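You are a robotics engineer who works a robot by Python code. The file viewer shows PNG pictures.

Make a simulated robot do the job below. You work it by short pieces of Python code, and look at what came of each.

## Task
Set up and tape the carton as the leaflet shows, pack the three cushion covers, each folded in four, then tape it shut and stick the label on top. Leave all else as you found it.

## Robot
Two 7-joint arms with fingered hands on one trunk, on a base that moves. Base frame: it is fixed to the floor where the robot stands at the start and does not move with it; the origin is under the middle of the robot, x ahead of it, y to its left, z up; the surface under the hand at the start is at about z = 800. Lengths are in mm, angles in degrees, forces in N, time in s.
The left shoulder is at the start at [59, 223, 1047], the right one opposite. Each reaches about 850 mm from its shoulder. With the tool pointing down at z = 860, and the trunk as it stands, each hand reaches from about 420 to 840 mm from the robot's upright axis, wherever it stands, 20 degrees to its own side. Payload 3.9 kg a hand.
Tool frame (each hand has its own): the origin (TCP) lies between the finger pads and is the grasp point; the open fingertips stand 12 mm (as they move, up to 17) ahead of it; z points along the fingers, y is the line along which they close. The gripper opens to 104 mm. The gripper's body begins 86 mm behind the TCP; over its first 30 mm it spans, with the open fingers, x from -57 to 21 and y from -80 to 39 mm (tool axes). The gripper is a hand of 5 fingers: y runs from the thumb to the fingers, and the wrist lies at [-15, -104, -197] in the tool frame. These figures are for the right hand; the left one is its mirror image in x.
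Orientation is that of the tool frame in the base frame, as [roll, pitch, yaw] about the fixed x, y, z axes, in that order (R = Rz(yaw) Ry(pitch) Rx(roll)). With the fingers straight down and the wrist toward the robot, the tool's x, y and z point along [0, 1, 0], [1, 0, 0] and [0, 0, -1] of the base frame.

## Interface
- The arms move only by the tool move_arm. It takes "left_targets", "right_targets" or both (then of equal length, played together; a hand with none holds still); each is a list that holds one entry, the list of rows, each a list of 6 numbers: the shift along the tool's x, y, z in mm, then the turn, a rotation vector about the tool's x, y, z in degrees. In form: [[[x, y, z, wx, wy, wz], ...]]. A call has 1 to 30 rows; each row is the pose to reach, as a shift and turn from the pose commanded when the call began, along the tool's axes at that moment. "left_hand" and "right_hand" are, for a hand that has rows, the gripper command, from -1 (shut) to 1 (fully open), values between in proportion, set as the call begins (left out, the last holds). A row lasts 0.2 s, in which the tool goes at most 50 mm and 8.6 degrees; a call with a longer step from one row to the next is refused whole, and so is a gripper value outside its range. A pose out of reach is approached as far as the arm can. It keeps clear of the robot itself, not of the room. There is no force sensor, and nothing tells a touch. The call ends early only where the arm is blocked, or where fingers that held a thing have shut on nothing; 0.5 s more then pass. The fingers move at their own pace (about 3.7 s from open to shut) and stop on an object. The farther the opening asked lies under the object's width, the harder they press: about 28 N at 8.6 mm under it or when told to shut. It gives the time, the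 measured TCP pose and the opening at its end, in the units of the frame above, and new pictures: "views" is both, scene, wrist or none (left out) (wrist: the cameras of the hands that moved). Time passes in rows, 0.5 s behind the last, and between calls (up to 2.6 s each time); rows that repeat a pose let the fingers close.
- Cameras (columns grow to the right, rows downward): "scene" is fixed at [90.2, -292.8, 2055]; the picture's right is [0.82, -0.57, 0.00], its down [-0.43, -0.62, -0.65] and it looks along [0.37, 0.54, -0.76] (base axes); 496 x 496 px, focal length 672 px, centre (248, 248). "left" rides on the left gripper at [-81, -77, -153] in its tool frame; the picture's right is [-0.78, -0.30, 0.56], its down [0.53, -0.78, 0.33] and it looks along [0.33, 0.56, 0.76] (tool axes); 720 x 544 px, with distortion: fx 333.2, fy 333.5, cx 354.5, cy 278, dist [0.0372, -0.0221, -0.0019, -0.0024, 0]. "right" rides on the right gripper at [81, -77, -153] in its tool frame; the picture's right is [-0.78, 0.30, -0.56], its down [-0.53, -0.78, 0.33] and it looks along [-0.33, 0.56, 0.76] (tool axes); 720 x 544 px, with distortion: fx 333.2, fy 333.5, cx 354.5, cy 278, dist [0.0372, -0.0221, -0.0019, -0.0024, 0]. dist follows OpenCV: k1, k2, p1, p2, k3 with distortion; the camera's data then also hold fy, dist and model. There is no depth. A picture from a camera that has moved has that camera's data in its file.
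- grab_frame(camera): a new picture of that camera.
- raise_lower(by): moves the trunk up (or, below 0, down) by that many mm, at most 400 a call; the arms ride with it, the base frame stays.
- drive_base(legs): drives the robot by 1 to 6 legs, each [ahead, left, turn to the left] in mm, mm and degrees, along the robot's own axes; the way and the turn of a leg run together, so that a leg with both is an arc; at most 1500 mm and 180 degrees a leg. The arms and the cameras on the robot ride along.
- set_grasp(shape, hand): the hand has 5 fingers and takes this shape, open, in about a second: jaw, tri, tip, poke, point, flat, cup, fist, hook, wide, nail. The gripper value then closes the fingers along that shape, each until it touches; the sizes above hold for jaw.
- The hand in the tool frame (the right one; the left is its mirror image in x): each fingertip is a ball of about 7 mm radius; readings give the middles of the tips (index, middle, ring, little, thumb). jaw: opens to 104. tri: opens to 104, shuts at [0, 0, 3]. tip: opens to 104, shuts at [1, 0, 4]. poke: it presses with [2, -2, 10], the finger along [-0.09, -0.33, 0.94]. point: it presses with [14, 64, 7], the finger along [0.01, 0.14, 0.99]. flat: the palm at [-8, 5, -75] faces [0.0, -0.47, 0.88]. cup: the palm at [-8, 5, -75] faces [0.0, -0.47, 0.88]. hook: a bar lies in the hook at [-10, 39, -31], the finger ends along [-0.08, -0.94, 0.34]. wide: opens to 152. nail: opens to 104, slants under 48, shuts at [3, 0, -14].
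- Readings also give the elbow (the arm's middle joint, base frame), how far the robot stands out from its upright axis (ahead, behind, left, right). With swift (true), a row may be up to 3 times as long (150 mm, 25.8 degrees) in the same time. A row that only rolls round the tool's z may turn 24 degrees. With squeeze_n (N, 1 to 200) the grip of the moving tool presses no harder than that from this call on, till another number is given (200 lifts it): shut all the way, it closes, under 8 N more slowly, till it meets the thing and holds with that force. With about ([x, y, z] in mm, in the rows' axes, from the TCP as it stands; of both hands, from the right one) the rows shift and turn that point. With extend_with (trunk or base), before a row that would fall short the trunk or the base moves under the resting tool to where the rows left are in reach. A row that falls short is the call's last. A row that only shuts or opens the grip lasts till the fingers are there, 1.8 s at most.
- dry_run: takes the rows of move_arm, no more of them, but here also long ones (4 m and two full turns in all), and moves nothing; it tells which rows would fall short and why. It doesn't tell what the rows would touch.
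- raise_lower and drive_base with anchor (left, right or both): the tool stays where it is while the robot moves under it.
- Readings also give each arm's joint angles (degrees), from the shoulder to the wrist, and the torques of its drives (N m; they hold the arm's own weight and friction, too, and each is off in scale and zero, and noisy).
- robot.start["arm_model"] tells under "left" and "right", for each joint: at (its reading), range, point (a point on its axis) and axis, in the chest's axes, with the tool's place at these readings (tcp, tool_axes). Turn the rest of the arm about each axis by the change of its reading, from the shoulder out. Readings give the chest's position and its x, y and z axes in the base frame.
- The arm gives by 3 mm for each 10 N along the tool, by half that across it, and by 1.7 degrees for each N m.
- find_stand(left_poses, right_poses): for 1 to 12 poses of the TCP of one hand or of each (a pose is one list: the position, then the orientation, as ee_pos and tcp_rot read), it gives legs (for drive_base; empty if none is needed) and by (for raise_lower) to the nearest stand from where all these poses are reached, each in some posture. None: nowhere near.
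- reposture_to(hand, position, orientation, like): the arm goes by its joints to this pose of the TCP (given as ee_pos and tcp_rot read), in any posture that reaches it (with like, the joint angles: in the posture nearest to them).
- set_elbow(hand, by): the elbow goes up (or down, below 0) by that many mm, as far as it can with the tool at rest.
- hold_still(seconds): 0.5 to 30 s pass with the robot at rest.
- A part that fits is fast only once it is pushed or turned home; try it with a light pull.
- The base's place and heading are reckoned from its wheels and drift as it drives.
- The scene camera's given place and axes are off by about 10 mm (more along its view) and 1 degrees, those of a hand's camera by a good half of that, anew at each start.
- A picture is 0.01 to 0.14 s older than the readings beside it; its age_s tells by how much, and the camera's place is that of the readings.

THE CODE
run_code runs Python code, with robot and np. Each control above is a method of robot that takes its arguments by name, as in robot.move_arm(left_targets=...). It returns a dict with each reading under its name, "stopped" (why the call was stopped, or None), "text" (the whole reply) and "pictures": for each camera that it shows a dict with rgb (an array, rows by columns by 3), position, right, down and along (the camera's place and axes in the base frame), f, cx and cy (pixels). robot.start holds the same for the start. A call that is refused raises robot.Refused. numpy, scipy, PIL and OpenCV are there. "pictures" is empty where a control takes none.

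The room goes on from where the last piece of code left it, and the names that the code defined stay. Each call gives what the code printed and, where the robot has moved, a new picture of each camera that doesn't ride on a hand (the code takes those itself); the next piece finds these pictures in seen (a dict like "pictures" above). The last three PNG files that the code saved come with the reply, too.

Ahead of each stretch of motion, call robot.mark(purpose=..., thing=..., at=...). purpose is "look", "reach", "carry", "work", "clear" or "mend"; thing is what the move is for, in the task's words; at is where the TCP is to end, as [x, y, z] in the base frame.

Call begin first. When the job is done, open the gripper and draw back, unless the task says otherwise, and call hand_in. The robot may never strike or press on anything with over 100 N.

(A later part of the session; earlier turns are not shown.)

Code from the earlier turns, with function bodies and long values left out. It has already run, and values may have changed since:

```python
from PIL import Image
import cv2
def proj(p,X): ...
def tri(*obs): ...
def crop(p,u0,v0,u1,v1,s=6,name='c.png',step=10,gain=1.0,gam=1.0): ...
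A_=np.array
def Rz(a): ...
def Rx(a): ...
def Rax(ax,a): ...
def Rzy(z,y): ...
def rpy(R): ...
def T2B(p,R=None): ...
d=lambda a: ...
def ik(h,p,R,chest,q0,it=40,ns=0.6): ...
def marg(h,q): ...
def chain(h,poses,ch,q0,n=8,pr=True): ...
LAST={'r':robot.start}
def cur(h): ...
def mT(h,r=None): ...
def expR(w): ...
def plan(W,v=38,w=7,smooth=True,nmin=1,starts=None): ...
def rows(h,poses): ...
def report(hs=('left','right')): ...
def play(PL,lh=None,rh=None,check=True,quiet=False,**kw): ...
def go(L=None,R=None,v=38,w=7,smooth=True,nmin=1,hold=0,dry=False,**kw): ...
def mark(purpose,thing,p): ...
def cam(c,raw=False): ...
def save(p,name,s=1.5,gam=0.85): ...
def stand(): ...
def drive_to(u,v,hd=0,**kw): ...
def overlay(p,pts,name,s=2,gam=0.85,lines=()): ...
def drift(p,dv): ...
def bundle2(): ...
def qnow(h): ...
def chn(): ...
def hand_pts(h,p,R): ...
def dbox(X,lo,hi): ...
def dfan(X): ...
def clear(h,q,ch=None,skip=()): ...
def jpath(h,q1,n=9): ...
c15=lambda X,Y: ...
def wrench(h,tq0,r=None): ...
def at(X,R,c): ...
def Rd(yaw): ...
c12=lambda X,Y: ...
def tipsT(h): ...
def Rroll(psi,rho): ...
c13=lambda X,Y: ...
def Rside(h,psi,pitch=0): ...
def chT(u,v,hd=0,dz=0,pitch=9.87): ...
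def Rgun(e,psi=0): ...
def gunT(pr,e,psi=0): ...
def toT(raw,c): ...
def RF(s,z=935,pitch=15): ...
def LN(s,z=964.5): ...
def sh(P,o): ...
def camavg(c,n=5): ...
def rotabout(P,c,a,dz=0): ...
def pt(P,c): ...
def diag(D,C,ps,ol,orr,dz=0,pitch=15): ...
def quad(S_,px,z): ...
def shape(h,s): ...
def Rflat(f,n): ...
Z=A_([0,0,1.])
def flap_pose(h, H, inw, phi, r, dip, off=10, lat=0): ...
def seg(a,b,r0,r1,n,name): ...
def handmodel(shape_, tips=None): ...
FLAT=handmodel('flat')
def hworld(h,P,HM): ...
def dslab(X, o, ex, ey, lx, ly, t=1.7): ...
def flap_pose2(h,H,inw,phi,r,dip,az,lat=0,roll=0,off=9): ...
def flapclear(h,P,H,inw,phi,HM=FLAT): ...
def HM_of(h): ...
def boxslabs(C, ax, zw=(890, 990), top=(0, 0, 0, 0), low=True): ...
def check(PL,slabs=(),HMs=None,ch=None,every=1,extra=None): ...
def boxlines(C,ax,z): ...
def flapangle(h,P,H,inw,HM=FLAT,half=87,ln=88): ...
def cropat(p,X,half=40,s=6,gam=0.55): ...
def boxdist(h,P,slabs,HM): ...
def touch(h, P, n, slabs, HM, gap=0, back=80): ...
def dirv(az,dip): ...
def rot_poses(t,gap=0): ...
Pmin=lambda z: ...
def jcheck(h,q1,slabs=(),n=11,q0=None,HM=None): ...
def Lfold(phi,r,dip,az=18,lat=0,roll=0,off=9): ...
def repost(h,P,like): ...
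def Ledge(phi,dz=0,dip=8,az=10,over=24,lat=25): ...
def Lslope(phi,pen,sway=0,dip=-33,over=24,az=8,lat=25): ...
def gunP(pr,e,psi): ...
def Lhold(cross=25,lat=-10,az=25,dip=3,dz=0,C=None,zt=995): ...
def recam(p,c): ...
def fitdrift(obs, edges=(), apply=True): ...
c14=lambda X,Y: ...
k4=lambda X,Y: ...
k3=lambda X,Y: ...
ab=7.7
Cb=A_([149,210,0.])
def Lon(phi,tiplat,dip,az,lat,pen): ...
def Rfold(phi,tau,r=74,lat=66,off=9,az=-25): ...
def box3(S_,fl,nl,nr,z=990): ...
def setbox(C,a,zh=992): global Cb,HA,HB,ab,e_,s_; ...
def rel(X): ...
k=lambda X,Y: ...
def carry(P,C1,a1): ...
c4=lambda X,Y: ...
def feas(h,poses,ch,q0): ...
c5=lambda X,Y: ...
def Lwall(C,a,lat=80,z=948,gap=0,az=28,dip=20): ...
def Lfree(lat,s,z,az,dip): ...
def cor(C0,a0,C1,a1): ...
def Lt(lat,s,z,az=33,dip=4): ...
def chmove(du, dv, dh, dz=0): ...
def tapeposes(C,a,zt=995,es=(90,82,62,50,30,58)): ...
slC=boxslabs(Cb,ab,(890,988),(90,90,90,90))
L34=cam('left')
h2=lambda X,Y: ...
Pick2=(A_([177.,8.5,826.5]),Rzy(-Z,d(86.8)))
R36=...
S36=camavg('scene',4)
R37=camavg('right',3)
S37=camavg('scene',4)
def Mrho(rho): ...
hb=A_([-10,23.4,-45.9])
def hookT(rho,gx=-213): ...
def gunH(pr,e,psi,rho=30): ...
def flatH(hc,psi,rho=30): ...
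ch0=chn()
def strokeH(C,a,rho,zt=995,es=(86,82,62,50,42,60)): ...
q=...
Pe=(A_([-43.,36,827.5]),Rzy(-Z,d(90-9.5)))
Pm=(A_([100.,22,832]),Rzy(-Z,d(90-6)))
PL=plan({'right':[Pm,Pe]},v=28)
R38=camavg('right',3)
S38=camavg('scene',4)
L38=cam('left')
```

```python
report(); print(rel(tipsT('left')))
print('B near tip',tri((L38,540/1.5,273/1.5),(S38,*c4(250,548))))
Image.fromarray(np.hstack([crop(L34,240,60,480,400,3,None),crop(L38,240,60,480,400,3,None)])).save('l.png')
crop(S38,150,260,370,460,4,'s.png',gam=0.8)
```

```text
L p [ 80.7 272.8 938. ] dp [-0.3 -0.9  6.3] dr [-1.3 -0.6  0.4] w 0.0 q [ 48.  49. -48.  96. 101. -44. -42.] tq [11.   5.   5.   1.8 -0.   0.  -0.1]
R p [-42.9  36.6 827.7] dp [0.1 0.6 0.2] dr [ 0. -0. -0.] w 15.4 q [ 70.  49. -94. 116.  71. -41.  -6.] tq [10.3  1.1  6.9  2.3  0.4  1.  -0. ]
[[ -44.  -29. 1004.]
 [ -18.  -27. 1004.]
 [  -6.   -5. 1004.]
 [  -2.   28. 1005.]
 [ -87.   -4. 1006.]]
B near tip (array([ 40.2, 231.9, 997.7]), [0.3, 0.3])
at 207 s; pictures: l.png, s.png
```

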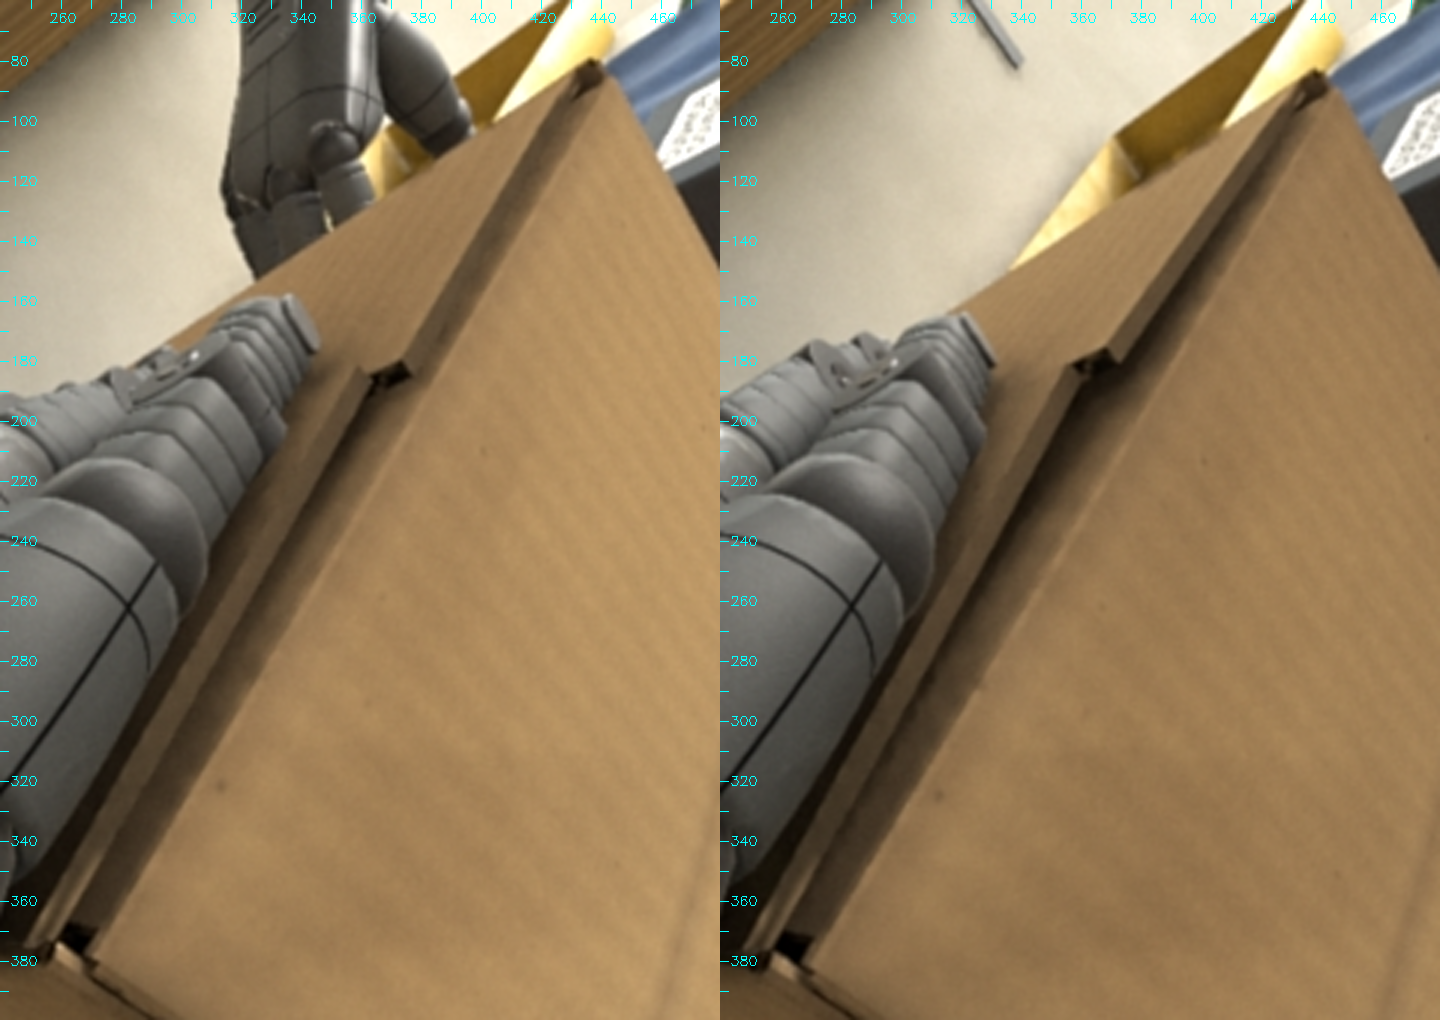

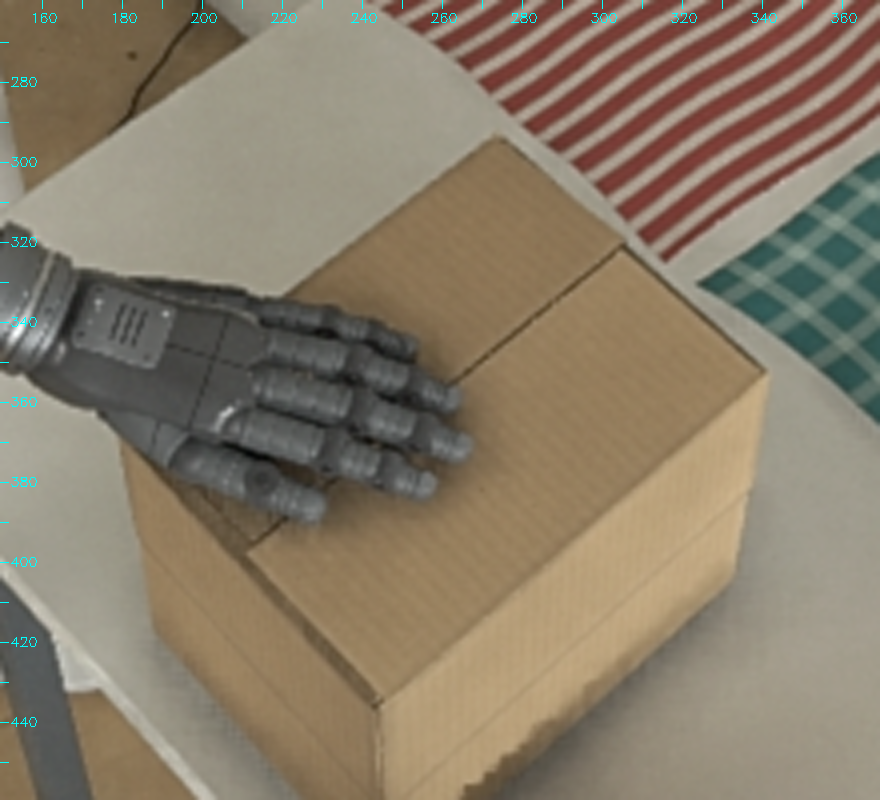

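```python
Ph=flatH([-38,35,829],-12,30); hovH=sh(Ph,110*Z)
mark('reach','tape gun',hovH[0])
go(R=Pe,rh=0.05,hold=0)
Rw=[sh(Pe,32*Z),hovH]
PL=plan({'right':Rw},v=26); PL['left']=[sh(cur('left'),-2*Z)]*len(PL['right'])
play(PL)
shape('right','hook')
R39=camavg('right',3); L39=cam('left'); save(R39,'r.png'); save(L39,'l.png')
ft=A_(LAST['r']['right_fingertips']); fn=np.stack([ft[:,0],(ft[:,1:]-[5,-75])@[.883,.47],(ft[:,1:]-[5,-75])@[-.47,.883]],1); print('x,f,n',fn.round())
print(LAST['r']['right_width'])
```

```text
R p [-43.1  36.3 827.8] dp [-0.1  0.3  0.3] dr [-0.1  0.2  0.1] w 54.0 q [ 70.  49. -94. 116.  71. -41.  -6.] tq [10.8  1.3  7.   1.8  0.1  1.1 -0. ]
R p [-47.6  39.8 887.8] dp [-0.4  0.1  0.3] dr [ 0.1 -0.   0.2] w 54.0 q [ 54.  64. -82. 121. 109. -15. -51.] tq [ 7.6  4.1  7.6  2.7  0.3  0.9 -0.1]
L p [ 79.8 272.6 937. ] dp [-1.1 -1.1  7.3] dr [-1.4 -0.6  0.6] w 0.0 q [ 48.  49. -48.  96. 101. -44. -42.] tq [10.9  5.1  4.6  2.1 -0.2  0.  -0.2]
right hook [[8.0, 35.5, -13.9], [-11.4, 38.1, -10.7], [-27.8, 33.1, -13.7], [-48.0, 24.2, -27.9], [50.1, 48.8, -43.0]] None
x,f,n [[  8.  56.  40.]
 [-11.  59.  41.]
 [-28.  54.  41.]
 [-48.  39.  33.]
 [ 50.  54.   8.]]
40.0
at 213 s; pictures: scene, r.png, l.png
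```

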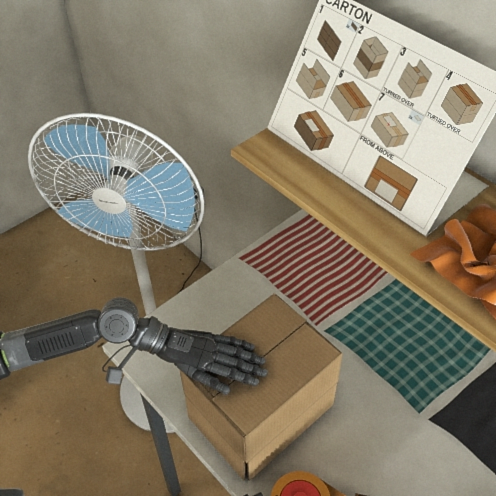

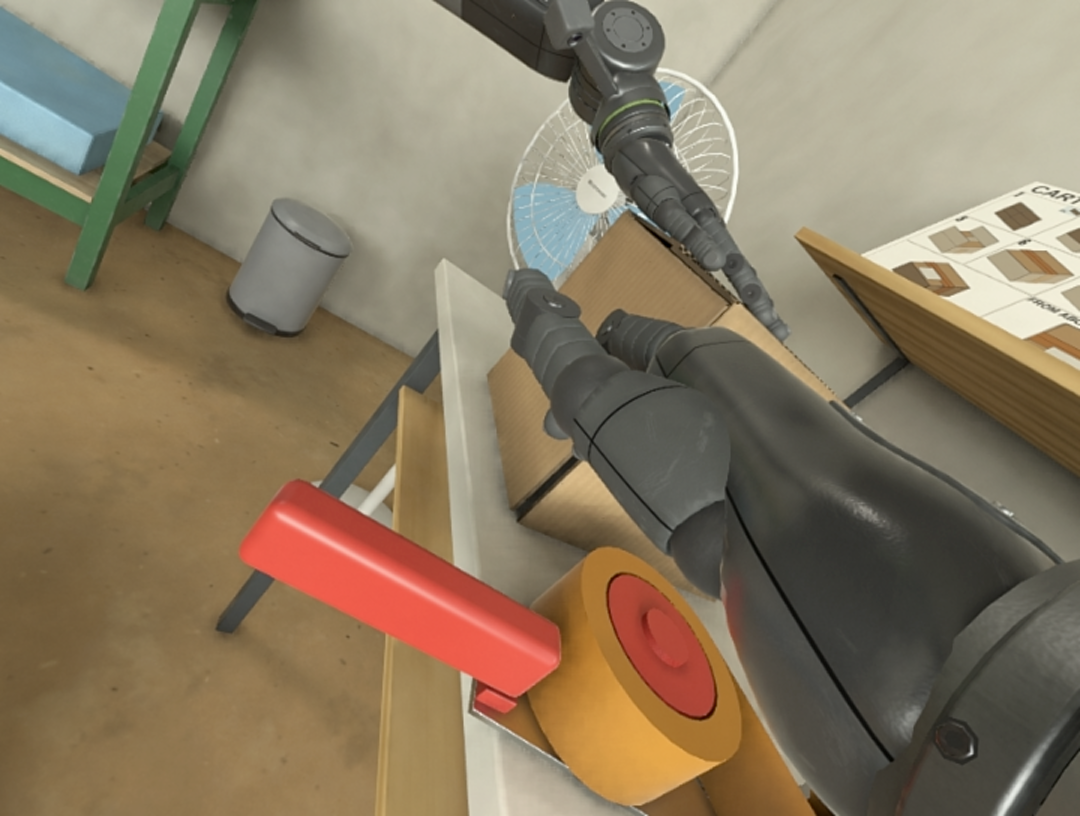

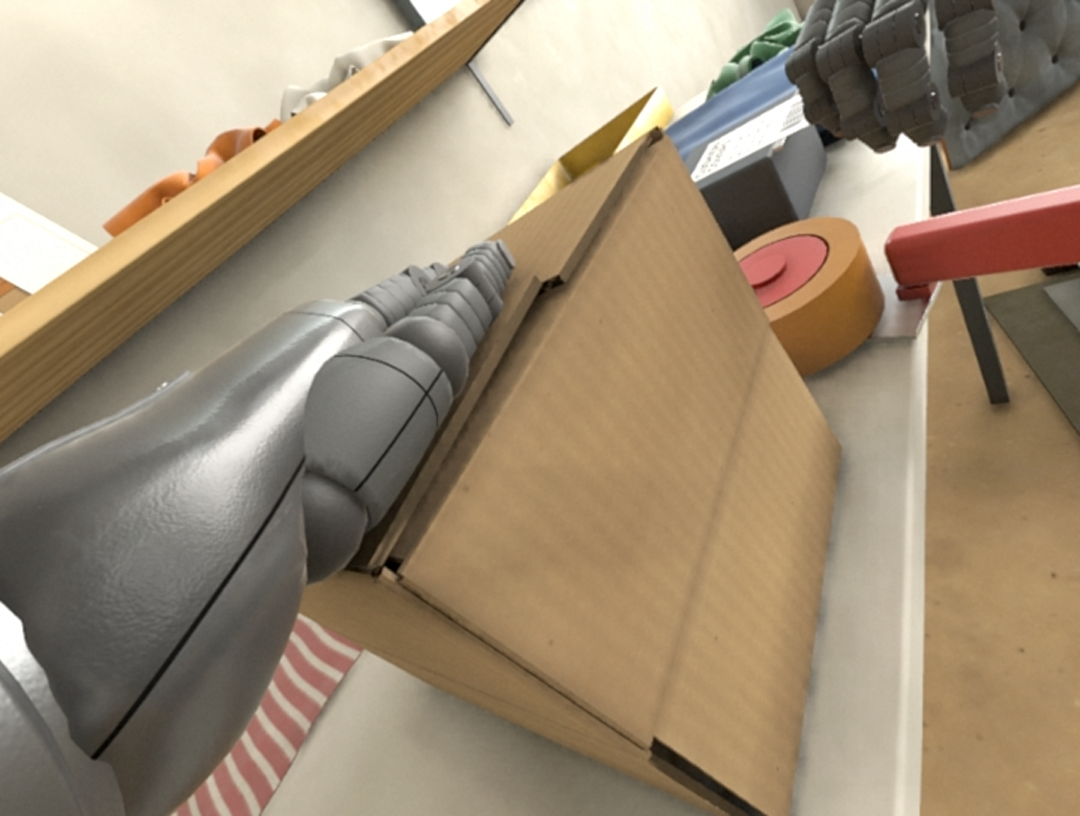

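```python
def gunlines(o,G):
    W=lambda x,y,z:o+G@A_([x,y,z],float)
    ln=[[W(-168,30+a,z),W(-293,30+a,z)] for a in(-9,9) for z in(-16,16)]
    ln+=[[W(x,21,-16),W(x,39,-16),W(x,39,16),W(x,21,16),W(x,21,-16)] for x in(-168,-293)]
    th=np.linspace(0,2*np.pi,25)
    for z in(-25,26): ln+=[[W(-105+53.5*np.cos(t),57+53.5*np.sin(t),z) for t in th],[W(12*np.cos(t),12*np.sin(t),z) for t in th[::2]]]
    ln+=[[W(-11.6,25.4,-25),W(-11.6,25.4,26)]]
    return ln
from scipy.optimize import least_squares
def redmask(p):
    x=p['rgb'].astype(float); return ((x[...,0]>1.9*x[...,1])&(x[...,0]>1.7*x[...,2])&(x[...,0]>70)&(x[...,1]<1.45*x[...,2]+8))
def handlesil(p,o,G,r=4):
    P=[]
    for x in(-168-r,-293+r):
        for y in(21+r,39-r):
            for z in(-16+r,16-r):
                c=o+G@A_([x,y,z],float); P.append(c)
    P=A_(P); P=np.vstack([np.linspace(P[i],P[i+4],6) for i in range(4)])
    D=P-p['position']; D/=np.linalg.norm(D,axis=1)[:,None]; a=np.cross(D,p['right']); a/=np.linalg.norm(a,axis=1)[:,None]; b=np.cross(D,a)
    X=np.vstack([P+r*(np.cos(t)*a+np.sin(t)*b) for t in np.linspace(0,6.28,16)])
    return cv2.convexHull(proj(p,X).astype(np.float32))
G0=Rz(-12); o0=A_([-38,35,829.])-G0@A_([-213,30,0])
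a=overlay(R39,{},None,2,lines=gunlines(o0,G0)); b=overlay(L39,{},None,2,lines=gunlines(o0,G0))
Image.fromarray(a[560:1088,260:1160]).save('o1.png'); Image.fromarray(cv2.resize(b[160:560,900:1440],None,fx=2,fy=2)).save('o2.png')
```

```text
at 213 s; pictures: o1.png, o2.png
```

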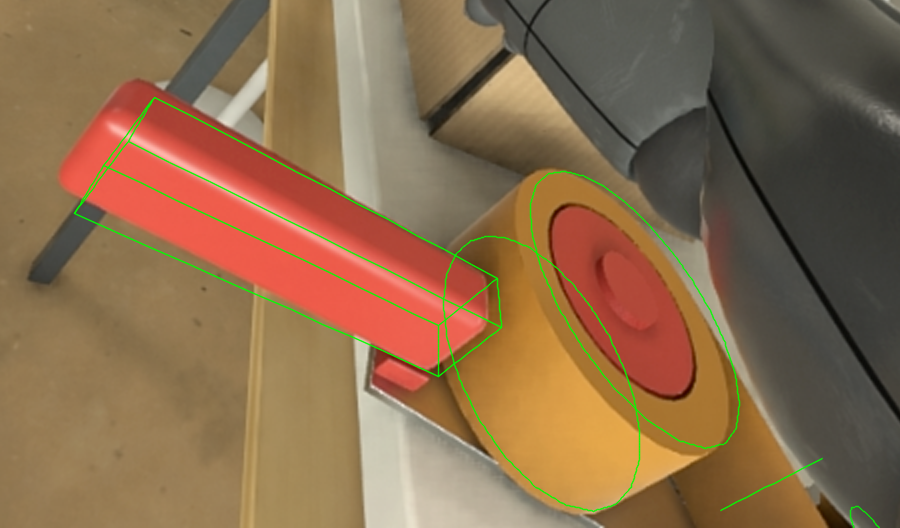

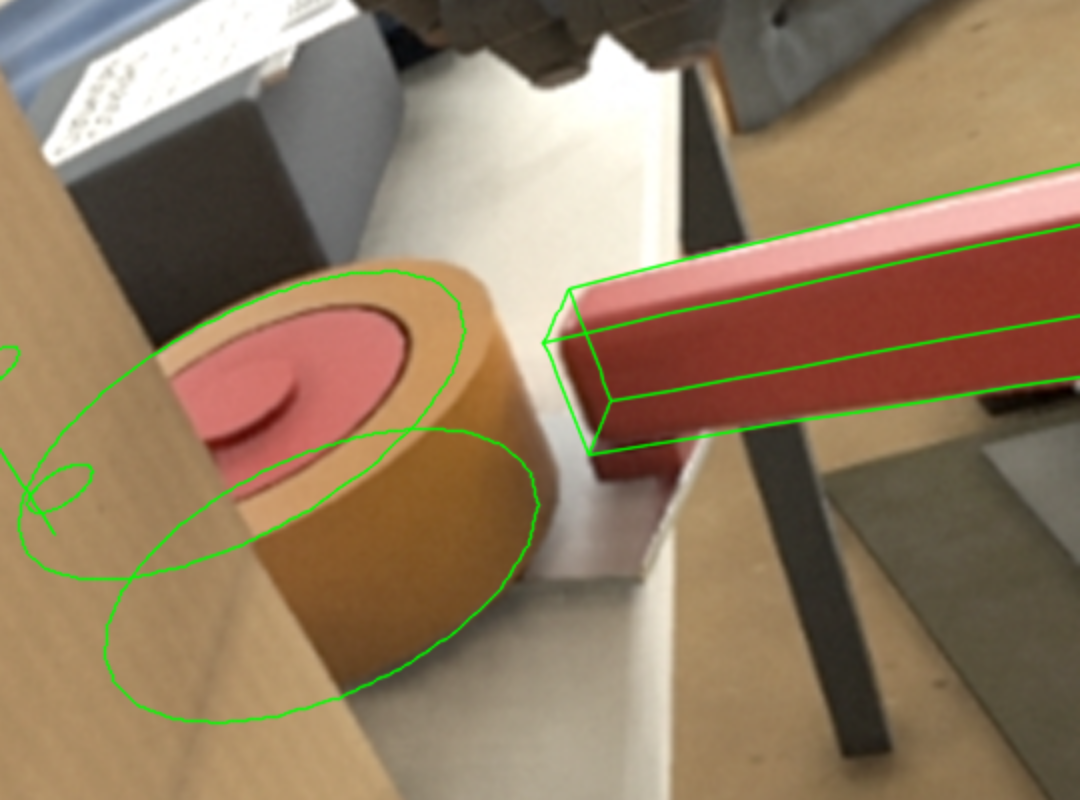

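```python
G0=Rz(-15); o0=A_([2.5,26,829.])-G0@A_([-168,30,0])
a=overlay(R39,{},None,2,lines=gunlines(o0,G0)); Image.fromarray(a[560:1088,260:1160]).save('o1.png')
fT=A_([0,.883,.47]); nT=A_([0,-.47,.883]); palmT=A_([-8,5,-75.])
hb=palmT+[-2,0,0]+26*fT+18.5*nT
Rh=Rz(-6)@G0@Mrho(28)      # handle slants back toward the little finger
hc=o0+G0@A_([-246,30,0])
for sg in(-6,6):
    Rh=Rz(sg)@G0@Mrho(28); Ph=(hc-Rh@hb,Rh)
    X=A_([o0+G0@A_([x,30,0]) for x in(-208,-246,-293)]); Xt=(X-Ph[0])@Rh-palmT; print(sg,np.c_[Xt[:,0]-8,Xt@fT,Xt@nT].round(1))
```

```text
-6 [[-47.8  30.   18.5]
 [-10.   26.   18.5]
 [ 36.7  21.1  18.5]]
6 [[-47.8  22.   18.5]
 [-10.   26.   18.5]
 [ 36.7  30.9  18.5]]
at 213 s; pictures: o1.png
```

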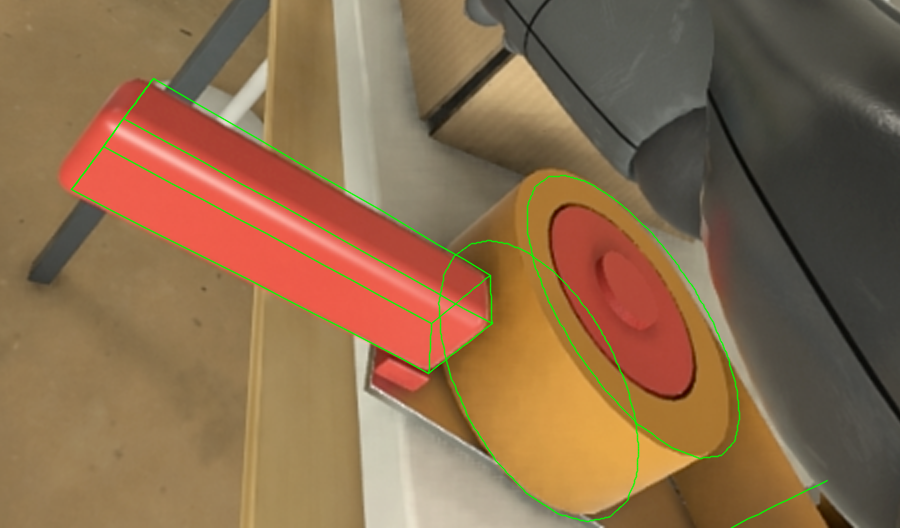

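```python
G0=Rz(-14.5); o0=A_([2.5,26,829.])-G0@A_([-168,30,0])
hc=o0+G0@A_([-249,30,0]); Rh=Rz(6)@G0@Mrho(28); Ph=(hc-Rh@hb,Rh)
Rw=[sh(Ph,50*Z-3*G0[:,1]),sh(Ph,14*Z+1*G0[:,1]),Ph]
Rw=[sh(Ph,50*Z+3*G0[:,1]),sh(Ph,14*Z+2*G0[:,1]),Ph]
go(R=Rw,v=20,dry=True)
mark('reach','tape gun',Ph[0])
go(R=Rw,v=20)
def fn_(h='right'):
    ft=A_(LAST['r'][h+'_fingertips']); X=ft-palmT*[0,1,1]; print('x,f,n',np.c_[ft[:,0],X@fT,X@nT].round().tolist(),'w',LAST['r'][h+'_width'])
fn_()
R40=cam('right'); L40=cam('left'); save(R40,'r.png'); crop(L40,480,0,720,300,3,'l.png')
```

```text
8 rows: every row is in reach
right fingertips at the last pose, as now bent (base frame): [[232.0, 68.0, 807.0], [251.0, 72.0, 805.0], [268.0, 65.0, 806.0], [287.0, 51.0, 814.0], [190.0, 67.0, 839.0]]
R p [-86.2  53.2 779.5] dp [-1.   0.7  0.6] dr [-0.   0.   0.1] w 40.0 q [ 36.  55. -78. 111. 113. -15. -71.] tq [ 7.1  5.4  4.7  3.6  0.1  0.8 -0.1]
x,f,n [[8.0, 53.0, 39.0], [-11.0, 59.0, 41.0], [-28.0, 52.0, 40.0], [-46.0, 36.0, 33.0], [50.0, 55.0, 9.0]] w 40.0
at 215 s; pictures: scene, r.png, l.png
```

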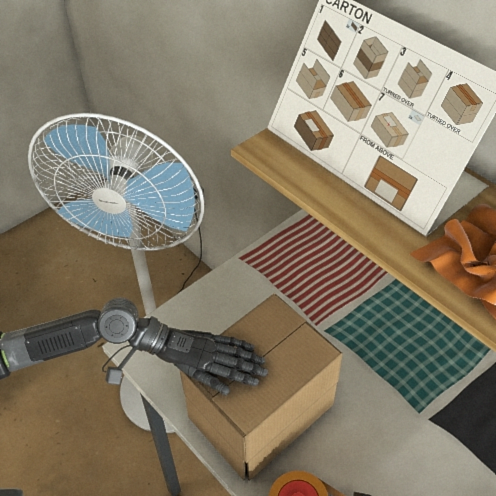

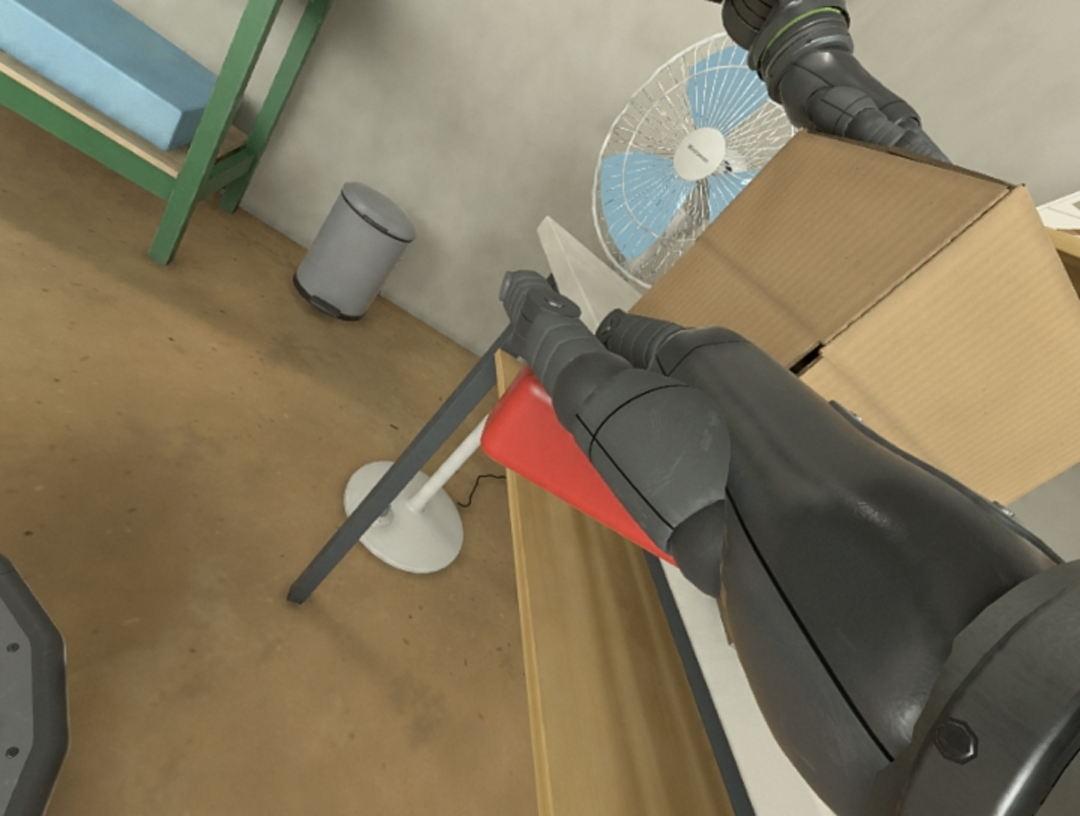

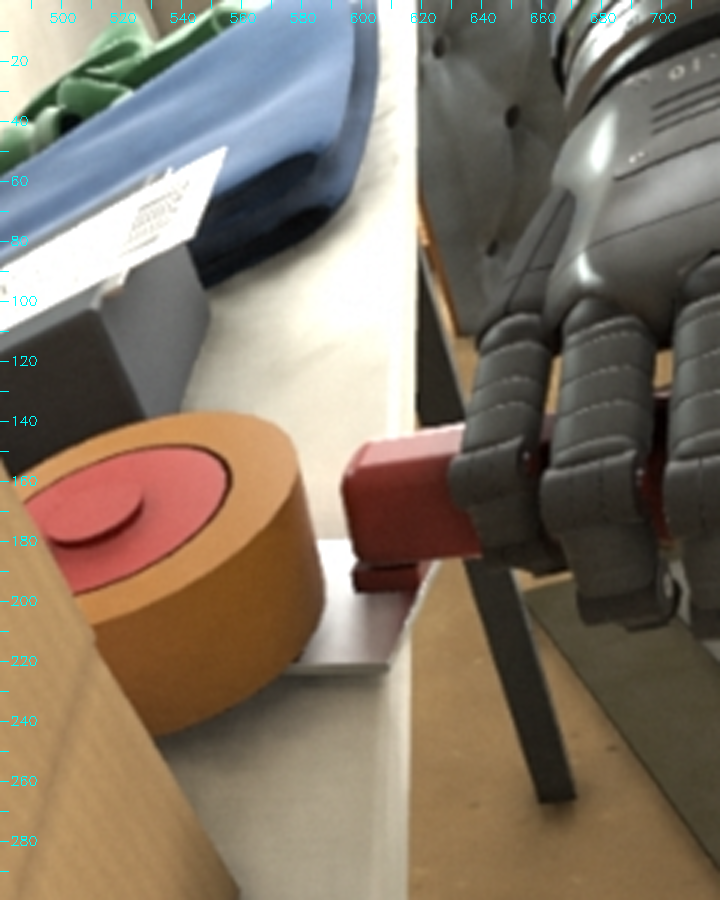

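```python
go(R=Ph,rh=0.0)
fn_()
R41=cam('right'); L41=cam('left'); save(R41,'r.png'); crop(L41,480,0,720,300,3,'l.png')
```

```text
R p [-86.   53.2 779. ] dp [-0.9  0.6  0.1] dr [-0.1  0.2  0.2] w 22.6 q [ 37.  55. -78. 111. 113. -15. -71.] tq [ 7.7  5.   4.8  3.4  0.2  0.7 -0. ]
x,f,n [[7.0, 24.0, 34.0], [-9.0, 25.0, 37.0], [-27.0, 23.0, 37.0], [-46.0, 23.0, 31.0], [51.0, 54.0, 10.0]] w 22.6
at 217 s; pictures: scene, r.png, l.png
```

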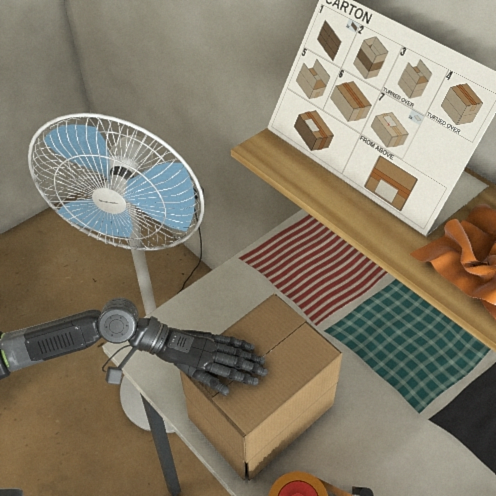

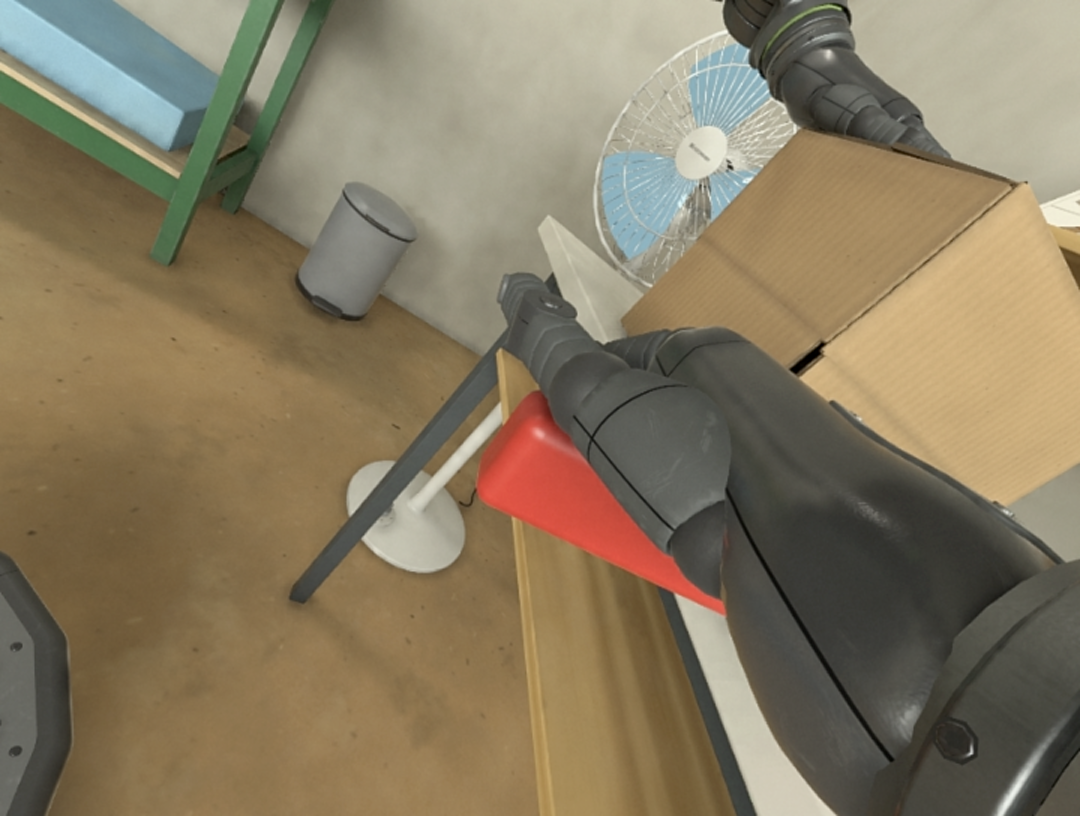

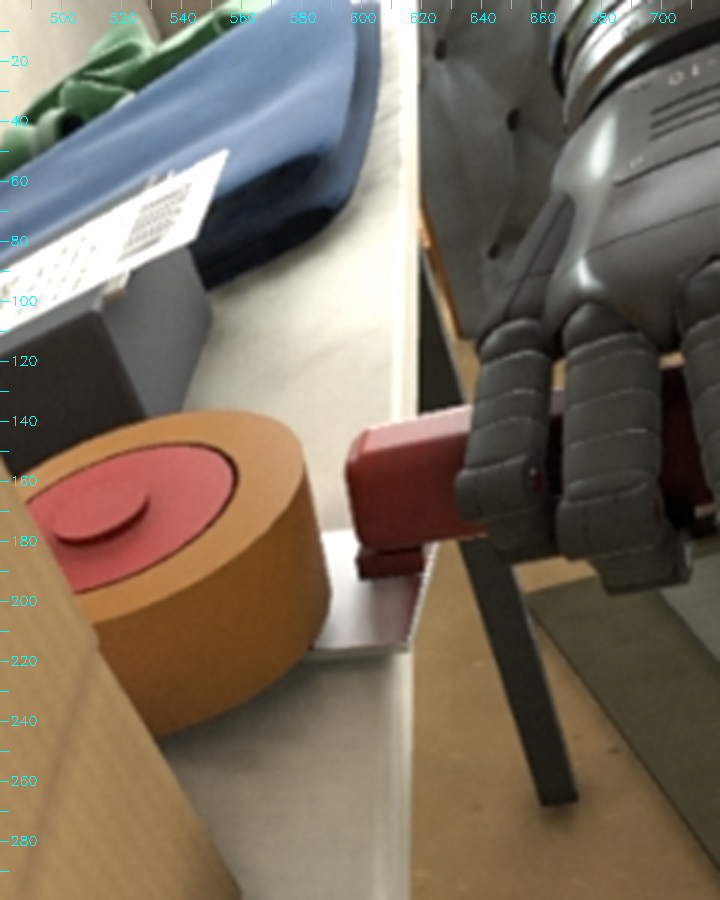

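```python
hb=palmT+[-2,0,0]+22*fT+14*nT
def hookT(rho,gx=-249): M=Mrho(rho); return A_([gx,30,0])-M@hb,M
ch0=chn(); (su,sv),sh0=stand()
G1=Rz(-11); hc1=A_([-77,29,829.])
for rho in (28,0,-20,-40,-55):
    Rh=G1@Mrho(rho); q,w,m=chain('right',[T2B(hc1-Rh@hb,Rh)],ch0,qnow('right') if rho==28 else q,pr=True)
import itertools
out=[]
for du,dv,dh,dz in itertools.product((0,50,100),(-120,-40,40),(0,15,30),(0,)):
    ch=chmove(du,dv,dh,dz); TP=[T2B(*P) for P in strokeH(Cb,ab,-40)]
    q1,e1=ik('right',*TP[0],ch,[95,10,-100,45,90,-30,100],100); q=q1; o=[]
    if e1>2: continue
    for P in TP[1:]:
        q,w,m=chain('right',[P],ch,q,n=4,pr=False); o.append((round(w),round(m)))
    ql,el=ik('left',*T2B(*cur('left')),ch,qnow('left'),60)
    print(du,dv,dh,dz,'P1',round(e1),q1.round(),o,q.round(),'L',round(el),round(marg('left',ql)))
```

```text
right [-85.  40. 774.] err 0.0 marg 32 q [ 31.  56. -73. 112. 110. -14. -70.] elb [-238. -393. 1013.] wr [-106. -145.  900.]
right [-90.  13. 777.] err 0.0 marg 24 q [ 49.  53. -83. 120.  57. -43.  -5.] elb [-183. -374. 1041.] wr [-95. -92. 974.]
right [-93.  -3. 786.] err 0.0 marg 23 q [ 57.  44. -85. 120.  57. -69.   4.] elb [-141. -332. 1040.] wr [ -85.  -36. 1007.]
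right [-96. -16. 800.] err 0.0 marg 25 q [ 65.  33. -91. 113.  64. -88.  10.] elb [ -97. -273. 1052.] wr [ -72.   28. 1019.]
right [-97. -21. 814.] err 0.0 marg 19 q [  74.   23. -101.  105.   73.  -96.   14.] elb [ -67. -219. 1082.] wr [ -63.   76. 1012.]
0 -120 30 0 P1 0 [ 84.  22. -47.  27. 134. -59.   8.] [(0, 29), (0, 42), (0, 15), (0, 11), (0, 12)] [ 59.  36. -55. 127.  33. -36.  98.] L 0 28
0 -40 30 0 P1 0 [ 77.  38. -48.  47. 138. -57.  13.] [(0, 29), (0, 38), (0, 2), (9, 0), (0, 1)] [ 55.  52. -52. 139.  36. -31. 102.] L 0 29
0 40 15 0 P1 0 [ 87.  16. -48.  16. 137. -75.   3.] [(0, 21), (0, 38), (0, 4), (6, 0), (0, 2)] [ 59.  52. -56. 136.  65. -21.  75.] L 0 47
0 40 30 0 P1 0 [ 73.  49. -48.  56. 144. -59.  14.] [(0, 23), (0, 32), (26, 0), (46, 0), (12, 0)] [ 54.  75. -52. 144.  48. -12.  96.] L 0 27
50 -120 30 0 P1 0 [ 76.  32. -50.  55. 133. -45.  20.] [(0, 34), (0, 44), (0, 10), (0, 7), (0, 8)] [ 59.  31. -58. 132.  22. -44. 106.] L 0 40
50 -40 15 0 P1 0 [ 80.  17. -49.  41. 134. -57.  13.] [(0, 33), (0, 42), (0, 7), (0, 3), (0, 4)] [ 60.  30. -60. 134.  37. -36.  95.] L 0 55
50 -40 30 0 P1 0 [ 71.  45. -50.  68. 138. -45.  20.] [(0, 29), (0, 39), (16, 0), (29, 0), (6, 0)] [ 59.  47. -58. 144.  25. -38. 112.] L 0 39
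50 40 15 0 P1 0 [ 76.  29. -49.  54. 138. -58.  15.] [(0, 29), (0, 38), (15, 0), (33, 0), (2, 0)] [ 57.  48. -55. 144.  47. -28.  92.] L 0 48
50 40 30 0 P1 0 [ 67.  57. -48.  75. 146. -48.  17.] [(0, 21), (0, 31), (55, 0), (71, 0), (42, 0)] [ 60.  70. -60. 144.  53. -11.  91.] L 0 35
100 -120 15 0 P1 0 [ 78.  11. -51.  48. 129. -46.  19.] [(0, 34), (0, 37), (0, 16), (0, 14), (0, 14)] [ 61.  12. -66. 126.  23. -44. 102.] L 0 50
100 -120 30 0 P1 0 [ 73.  38. -54.  72. 129. -35.  29.] [(0, 37), (0, 45), (0, 6), (0, 5), (0, 5)] [ 60.  24. -63. 137.  14. -54. 112.] L 0 48
100 -40 0 0 P1 0 [ 82.  -3. -50.  32. 133. -59.  10.] [(0, 21), (0, 25), (0, 11), (0, 7), (0, 8)] [ 63.  14. -68. 130.  38. -36.  93.] L 0 31
100 -40 15 0 P1 0 [ 75.  25. -52.  64. 132. -46.  22.] [(0, 34), (0, 44), (0, 1), (6, 0), (0, 1)] [ 59.  25. -63. 140.  26. -45. 103.] L 0 43
100 -40 30 0 P1 0 [ 69.  51. -52.  83. 137. -36.  27.] [(0, 30), (0, 35), (36, 0), (44, 0), (28, 0)] [ 62.  41. -63. 144.  21. -41. 115.] L 0 47
100 40 0 0 P1 0 [ 78.  11. -51.  48. 135. -60.  15.] [(0, 32), (0, 37), (3, 0), (21, 0), (0, 0)] [ 58.  29. -61. 141.  49. -34.  86.] L 0 25
100 40 15 0 P1 0 [ 72.  37. -51.  73. 137. -48.  22.] [(0, 29), (0, 39), (41, 0), (56, 0), (30, 0)] [ 59.  44. -60. 144.  47. -28.  92.] L 0 37
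100 40 30 0 P1 0 [ 64.  63. -49.  89. 147. -39.  20.] [(0, 20), (0, 28), (80, 0), (91, 0), (70, 0)] [ 61.  62. -61. 144.  53. -14.  89.] L 0 43
at 217 s; pictures: none, as the robot has not moved
```

```python
def gunlines(o,G):
    W=lambda x,y,z:o+G@A_([x,y,z],float)
    ln=[[W(-168,30+a,z),W(-297,30+a,z)] for a in(-9,9) for z in(-16,16)]
    ln+=[[W(x,21,-16),W(x,39,-16),W(x,39,16),W(x,21,16),W(x,21,-16)] for x in(-168,-297)]
    th=np.linspace(0,2*np.pi,25)
    for z in(-25,26): ln+=[[W(-105+53.5*np.cos(t),57+53.5*np.sin(t),z) for t in th],[W(12*np.cos(t),12*np.sin(t),z) for t in th[::2]]]
    ln+=[[W(-11.6,25.4,-25),W(-11.6,25.4,26)]]
    return ln
mark('mend','tape gun, grip on its broad side',Ph[0])
go(R=Ph,rh=1.0); fn_()
R42=camavg('right',2); L42=camavg('left',2); S42=camavg('scene',3)
G1=Rz(-7); o1=A_([-1,19,829.])-G1@A_([-168,30,0])
a=overlay(R42,{},None,2,lines=gunlines(o1,G1)); b=overlay(L42,{},None,2,lines=gunlines(o1,G1)); c=overlay(S42,{},None,4,lines=gunlines(o1,G1))
Image.fromarray(a[400:1000,500:1200]).save('o1.png'); Image.fromarray(cv2.resize(b[160:560,900:1440],None,fx=2,fy=2)).save('o2.png'); Image.fromarray(c[1784:,1000:1600]).save('o3.png')
```

```text
R p [-85.3  52.5 779.1] dp [-0.2 -0.   0.2] dr [-0.1  0.1 -0. ] w 39.9 q [ 37.  55. -78. 111. 113. -14. -71.] tq [ 7.8  3.5  4.9  3.5  0.2  0.3 -0.1]
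x,f,n [[8.0, 52.0, 39.0], [-10.0, 59.0, 43.0], [-30.0, 51.0, 40.0], [-46.0, 35.0, 32.0], [45.0, 56.0, 7.0]] w 39.9
at 218 s; pictures: scene, o1.png, o2.png, o3.png
```

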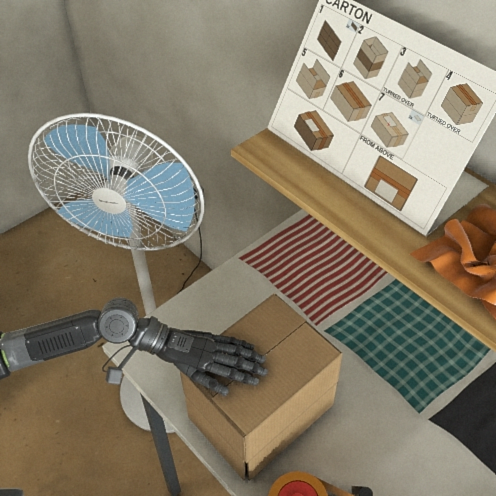

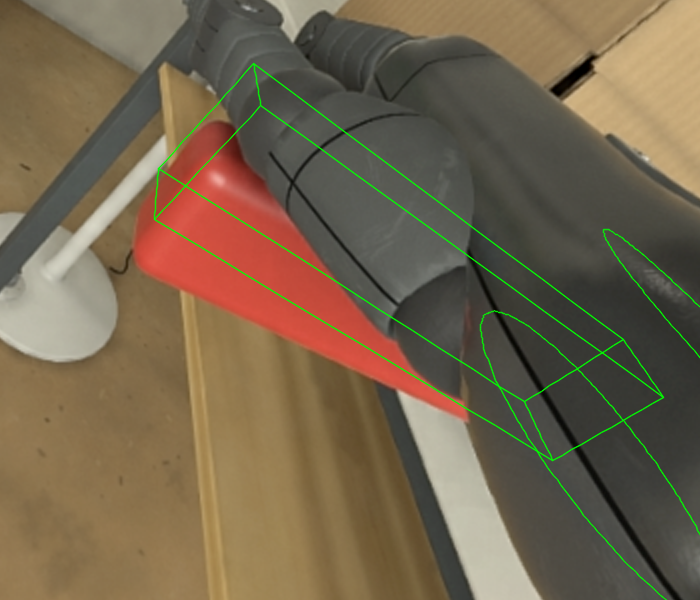

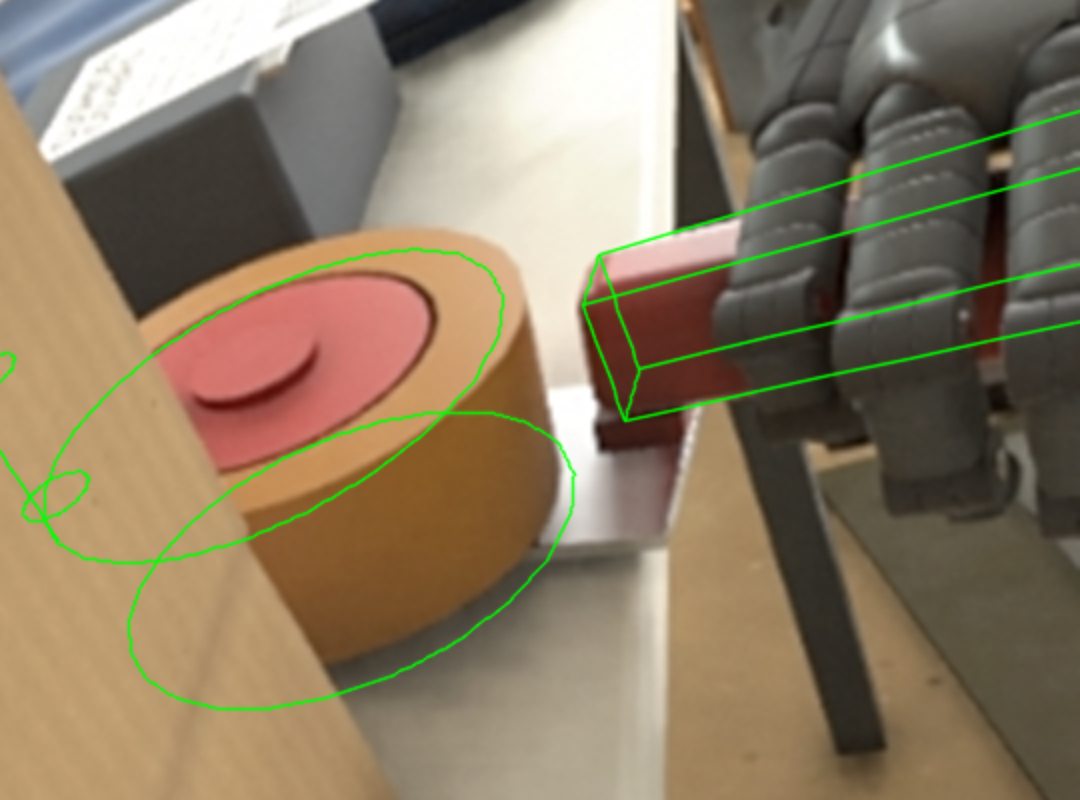

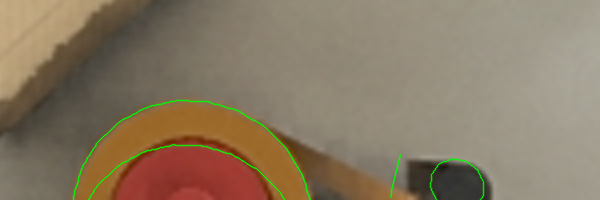

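```python
def cylsil(p,o,G,c,r,z0,z1):
    th=np.linspace(0,2*np.pi,48); X=np.vstack([np.c_[c[0]+r*np.cos(th),c[1]+r*np.sin(th),np.full(48,z)] for z in(z0,z1)])
    return cv2.convexHull(proj(p,o+X@G.T).astype(np.float32))
def handlesil(p,o,G,r=4):
    P=A_([[x,y,z] for x in(-168-r,-297+r) for y in(21+r,39-r) for z in(-16+r,16-r)],float)@G.T+o
    P=np.vstack([np.linspace(P[i],P[i+4],6) for i in range(4)])
    D=P-p['position']; D/=np.linalg.norm(D,axis=1)[:,None]; a=np.cross(D,p['right']); a/=np.linalg.norm(a,axis=1)[:,None]; b=np.cross(D,a)
    X=np.vstack([P+r*(np.cos(t)*a+np.sin(t)*b) for t in np.linspace(0,6.28,16)])
    return cv2.convexHull(proj(p,X).astype(np.float32))
SIL={'handle':handlesil,'roll':lambda p,o,G:cylsil(p,o,G,(-105,57),53,-23,25),'roller':lambda p,o,G:cylsil(p,o,G,(0,0),12.3,-25,26)}
def fitgun(obs,o,G,sig=(15,15,15,.3,.3,.3),pivot=(-200,30,0)):
    pv=A_(pivot,float)
    def un(x): Gn=expR(x[3:])@G; return o+G@pv+x[:3]-Gn@pv,Gn
    def f(x):
        on,Gn=un(x); r=[x/A_(sig)]
        for p,kind,pts in obs:
            if isinstance(kind,str):
                hl=SIL[kind](p,on,Gn); r.append([cv2.pointPolygonTest(hl,(float(u),float(v)),True) for u,v in pts])
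            else: r.append(proj(p,on+Gn@A_(kind,float))[0]-A_(pts))
        return np.concatenate(r)
    s=least_squares(f,np.zeros(6),diff_step=None,jac=lambda x:np.stack([(f(x+dx)-f(x-dx))/(2*dx.max()) for dx in np.diag([.3,.3,.3,.002,.002,.002])],1))
    print('res',s.fun[6:].round(1)); return un(s.x)
def px(pts,ox,oy,s): return [((x+.5)/s-.5+ox,(y+.5)/s-.5+oy) for x,y in pts]
obs=[(R42,'handle',px([(215,122),(175,165),(140,225),(136,255),(160,280),(300,342),(460,419)],250,200,2)),
     (L42,'handle',px([(610,251),(735,221),(584,300),(592,370),(610,412),(700,403)],450,80,4)),
     (L42,'roll',px([(420,228),(300,243),(200,288),(505,262),(540,380),(556,490),(480,590),(360,655)],450,80,4)),
     (S42,'roll',px([(190,100),(100,140),(270,130)],250,446,4)),(S42,'roller',px([(465,160),(492,185)],250,446,4))]
o2,G2=fitgun(obs,o1,G1); print(o2.round(1),rpy(G2))
def inhand(o,G,xs=(-208,-249,-297)):
    p,R=mT('right'); X=(A_([o+G@A_([x,30,0]) for x in xs])-p)@R-palmT*[0,1,1]; print('handle x,f,n',np.c_[X[:,0],X@fT,X@nT].round(1).tolist())
    dn=-G[:,2]@R; print('rho',np.degrees(np.arctan2(-dn[1],dn[2])).round(1))
inhand(o2,G2); print([ (o2+G2@A_([x,30,0])).round() for x in(-168,-249,-297)])
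X=FLAT[1]-palmT*[0,1,1]
for n,x,r_ in zip(FLAT[0],np.c_[X[:,0],X@fT,X@nT].round(),FLAT[2]):
    if n in('thumb','palm','neck'): print(n,x,round(r_),end=' | ')
```

```text
res [-2.1 -1.   0.3 -0.2 -1.9 -0.1 -0.8 -1.8 -1.8 -2.6 -3.6 -3.  -1.3 -0.6 -0.5  0.6 -1.6 -2.  -1.7 -0.5 -0.4 -0.3 -1.2  0.2  1.3 -0.1]
[160.8 -36.9 847.7] [-1.15 -6.27 -8.2 ]
handle x,f,n [[-49.7, 7.7, 23.2], [-9.0, 7.5, 27.8], [38.7, 7.2, 33.1]]
rho 29.0
[array([ -0.,  17., 829.]), array([-80.,  28., 820.]), array([-127.,   35.,  815.])]
neck [ -15. -110.  -36.] 34 | neck [-15. -80. -22.] 28 | palm [-38. -61. -14.] 17 | palm [-38. -37. -13.] 16 | palm [-38. -13. -12.] 15 | palm [-38.  11. -11.] 14 | palm [-15. -61. -14.] 17 | palm [-15. -37. -13.] 16 | palm [-15. -13. -12.] 15 | palm [-15.  11. -11.] 14 | palm [  4. -61. -14.] 17 | palm [  4. -37. -13.] 16 | palm [  4. -13. -12.] 15 | palm [  4.  11. -11.] 14 | thumb [ 14. -59. -11.] 17 | thumb [ 22. -40.  -9.] 16 | thumb [ 30. -21.  -6.] 14 | thumb [38. -2. -4.] 13 | thumb [38. -2. -4.] 12 | thumb [41. 17. -3.] 11 | thumb [45. 37. -1.] 9 | thumb [48. 56.  1.] 8 |
at 218 s; pictures: none, as the robot has not moved
```

```python
G3=Rz(-8.2); hf=A_([0.,17,829]); 
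def Hk(gx,f,n,rho,obl=0):
    c=hf+G3@A_([gx+168,0,0]); R=G3@Mrho(rho)@Rax(nT,obl)
    return at(c,R,palmT+[-2,0,0]+f*fT+n*nT)
for ob in(-5,5):
    P=Hk(-263,24,15,-40,ob); X=(A_([hf+G3@A_([x+168,0,0]) for x in(-225,-297)])-P[0])@P[1]-palmT*[0,1,1]; print(ob,np.c_[X[:,0],X@fT,X@nT].round(1))
```

```text
-5 [[-47.9  20.7  15. ]
 [ 23.9  27.   15. ]]
5 [[-47.9  27.3  15. ]
 [ 23.9  21.   15. ]]
at 218 s; pictures: none, as the robot has not moved
```

```python
Rw=[Hk(-250,8,32,27,-2),Hk(-263,11,24,17,-4),Hk(-264,15,20.5,-10,-4),Hk(-264,19,17.5,-32,-4),Hk(-264,23,15,-40,-4)]
PL=plan({'right':Rw},v=14,w=6); check(PL,slC,HMs={'right':HM_of('left')} if False else None)
mark('reach','tape gun',Rw[-1][0])
play(PL); fn_()
R43=camavg('right',2); L43=camavg('left',2)
o3=hf-G3@A_([-168,30,0])
a=overlay(R43,{},None,2,lines=gunlines(o3,G3)); b=overlay(L43,{},None,2,lines=gunlines(o3,G3))
Image.fromarray(a).save('o1.png'); Image.fromarray(cv2.resize(b[100:560,900:1440],None,fx=2,fy=2)).save('o2.png')
```

```text
right n 13 ikerr 0 marg 24 q [ 71.  32. -98. 114.  70. -83.   8.] {'table': (43, 'fing', 0), 'gun': (104, 'fing', 0), 'disp': (97, 'wrist', 0), 'box': (101, 'fing', 0)}
R p [-111.7  -14.2  802.2] dp [ 0.4  0.2 -0.2] dr [ 0.2  0.1 -0. ] w 40.0 q [  74.   32. -102.  114.   71.  -80.    9.] tq [11.4  0.1  7.2  2.   0.2  0.1 -0.1]
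x,f,n [[8.0, 52.0, 39.0], [-10.0, 59.0, 43.0], [-30.0, 51.0, 40.0], [-47.0, 36.0, 31.0], [49.0, 54.0, 9.0]] w 40.0
at 221 s; pictures: scene, o1.png, o2.png
```

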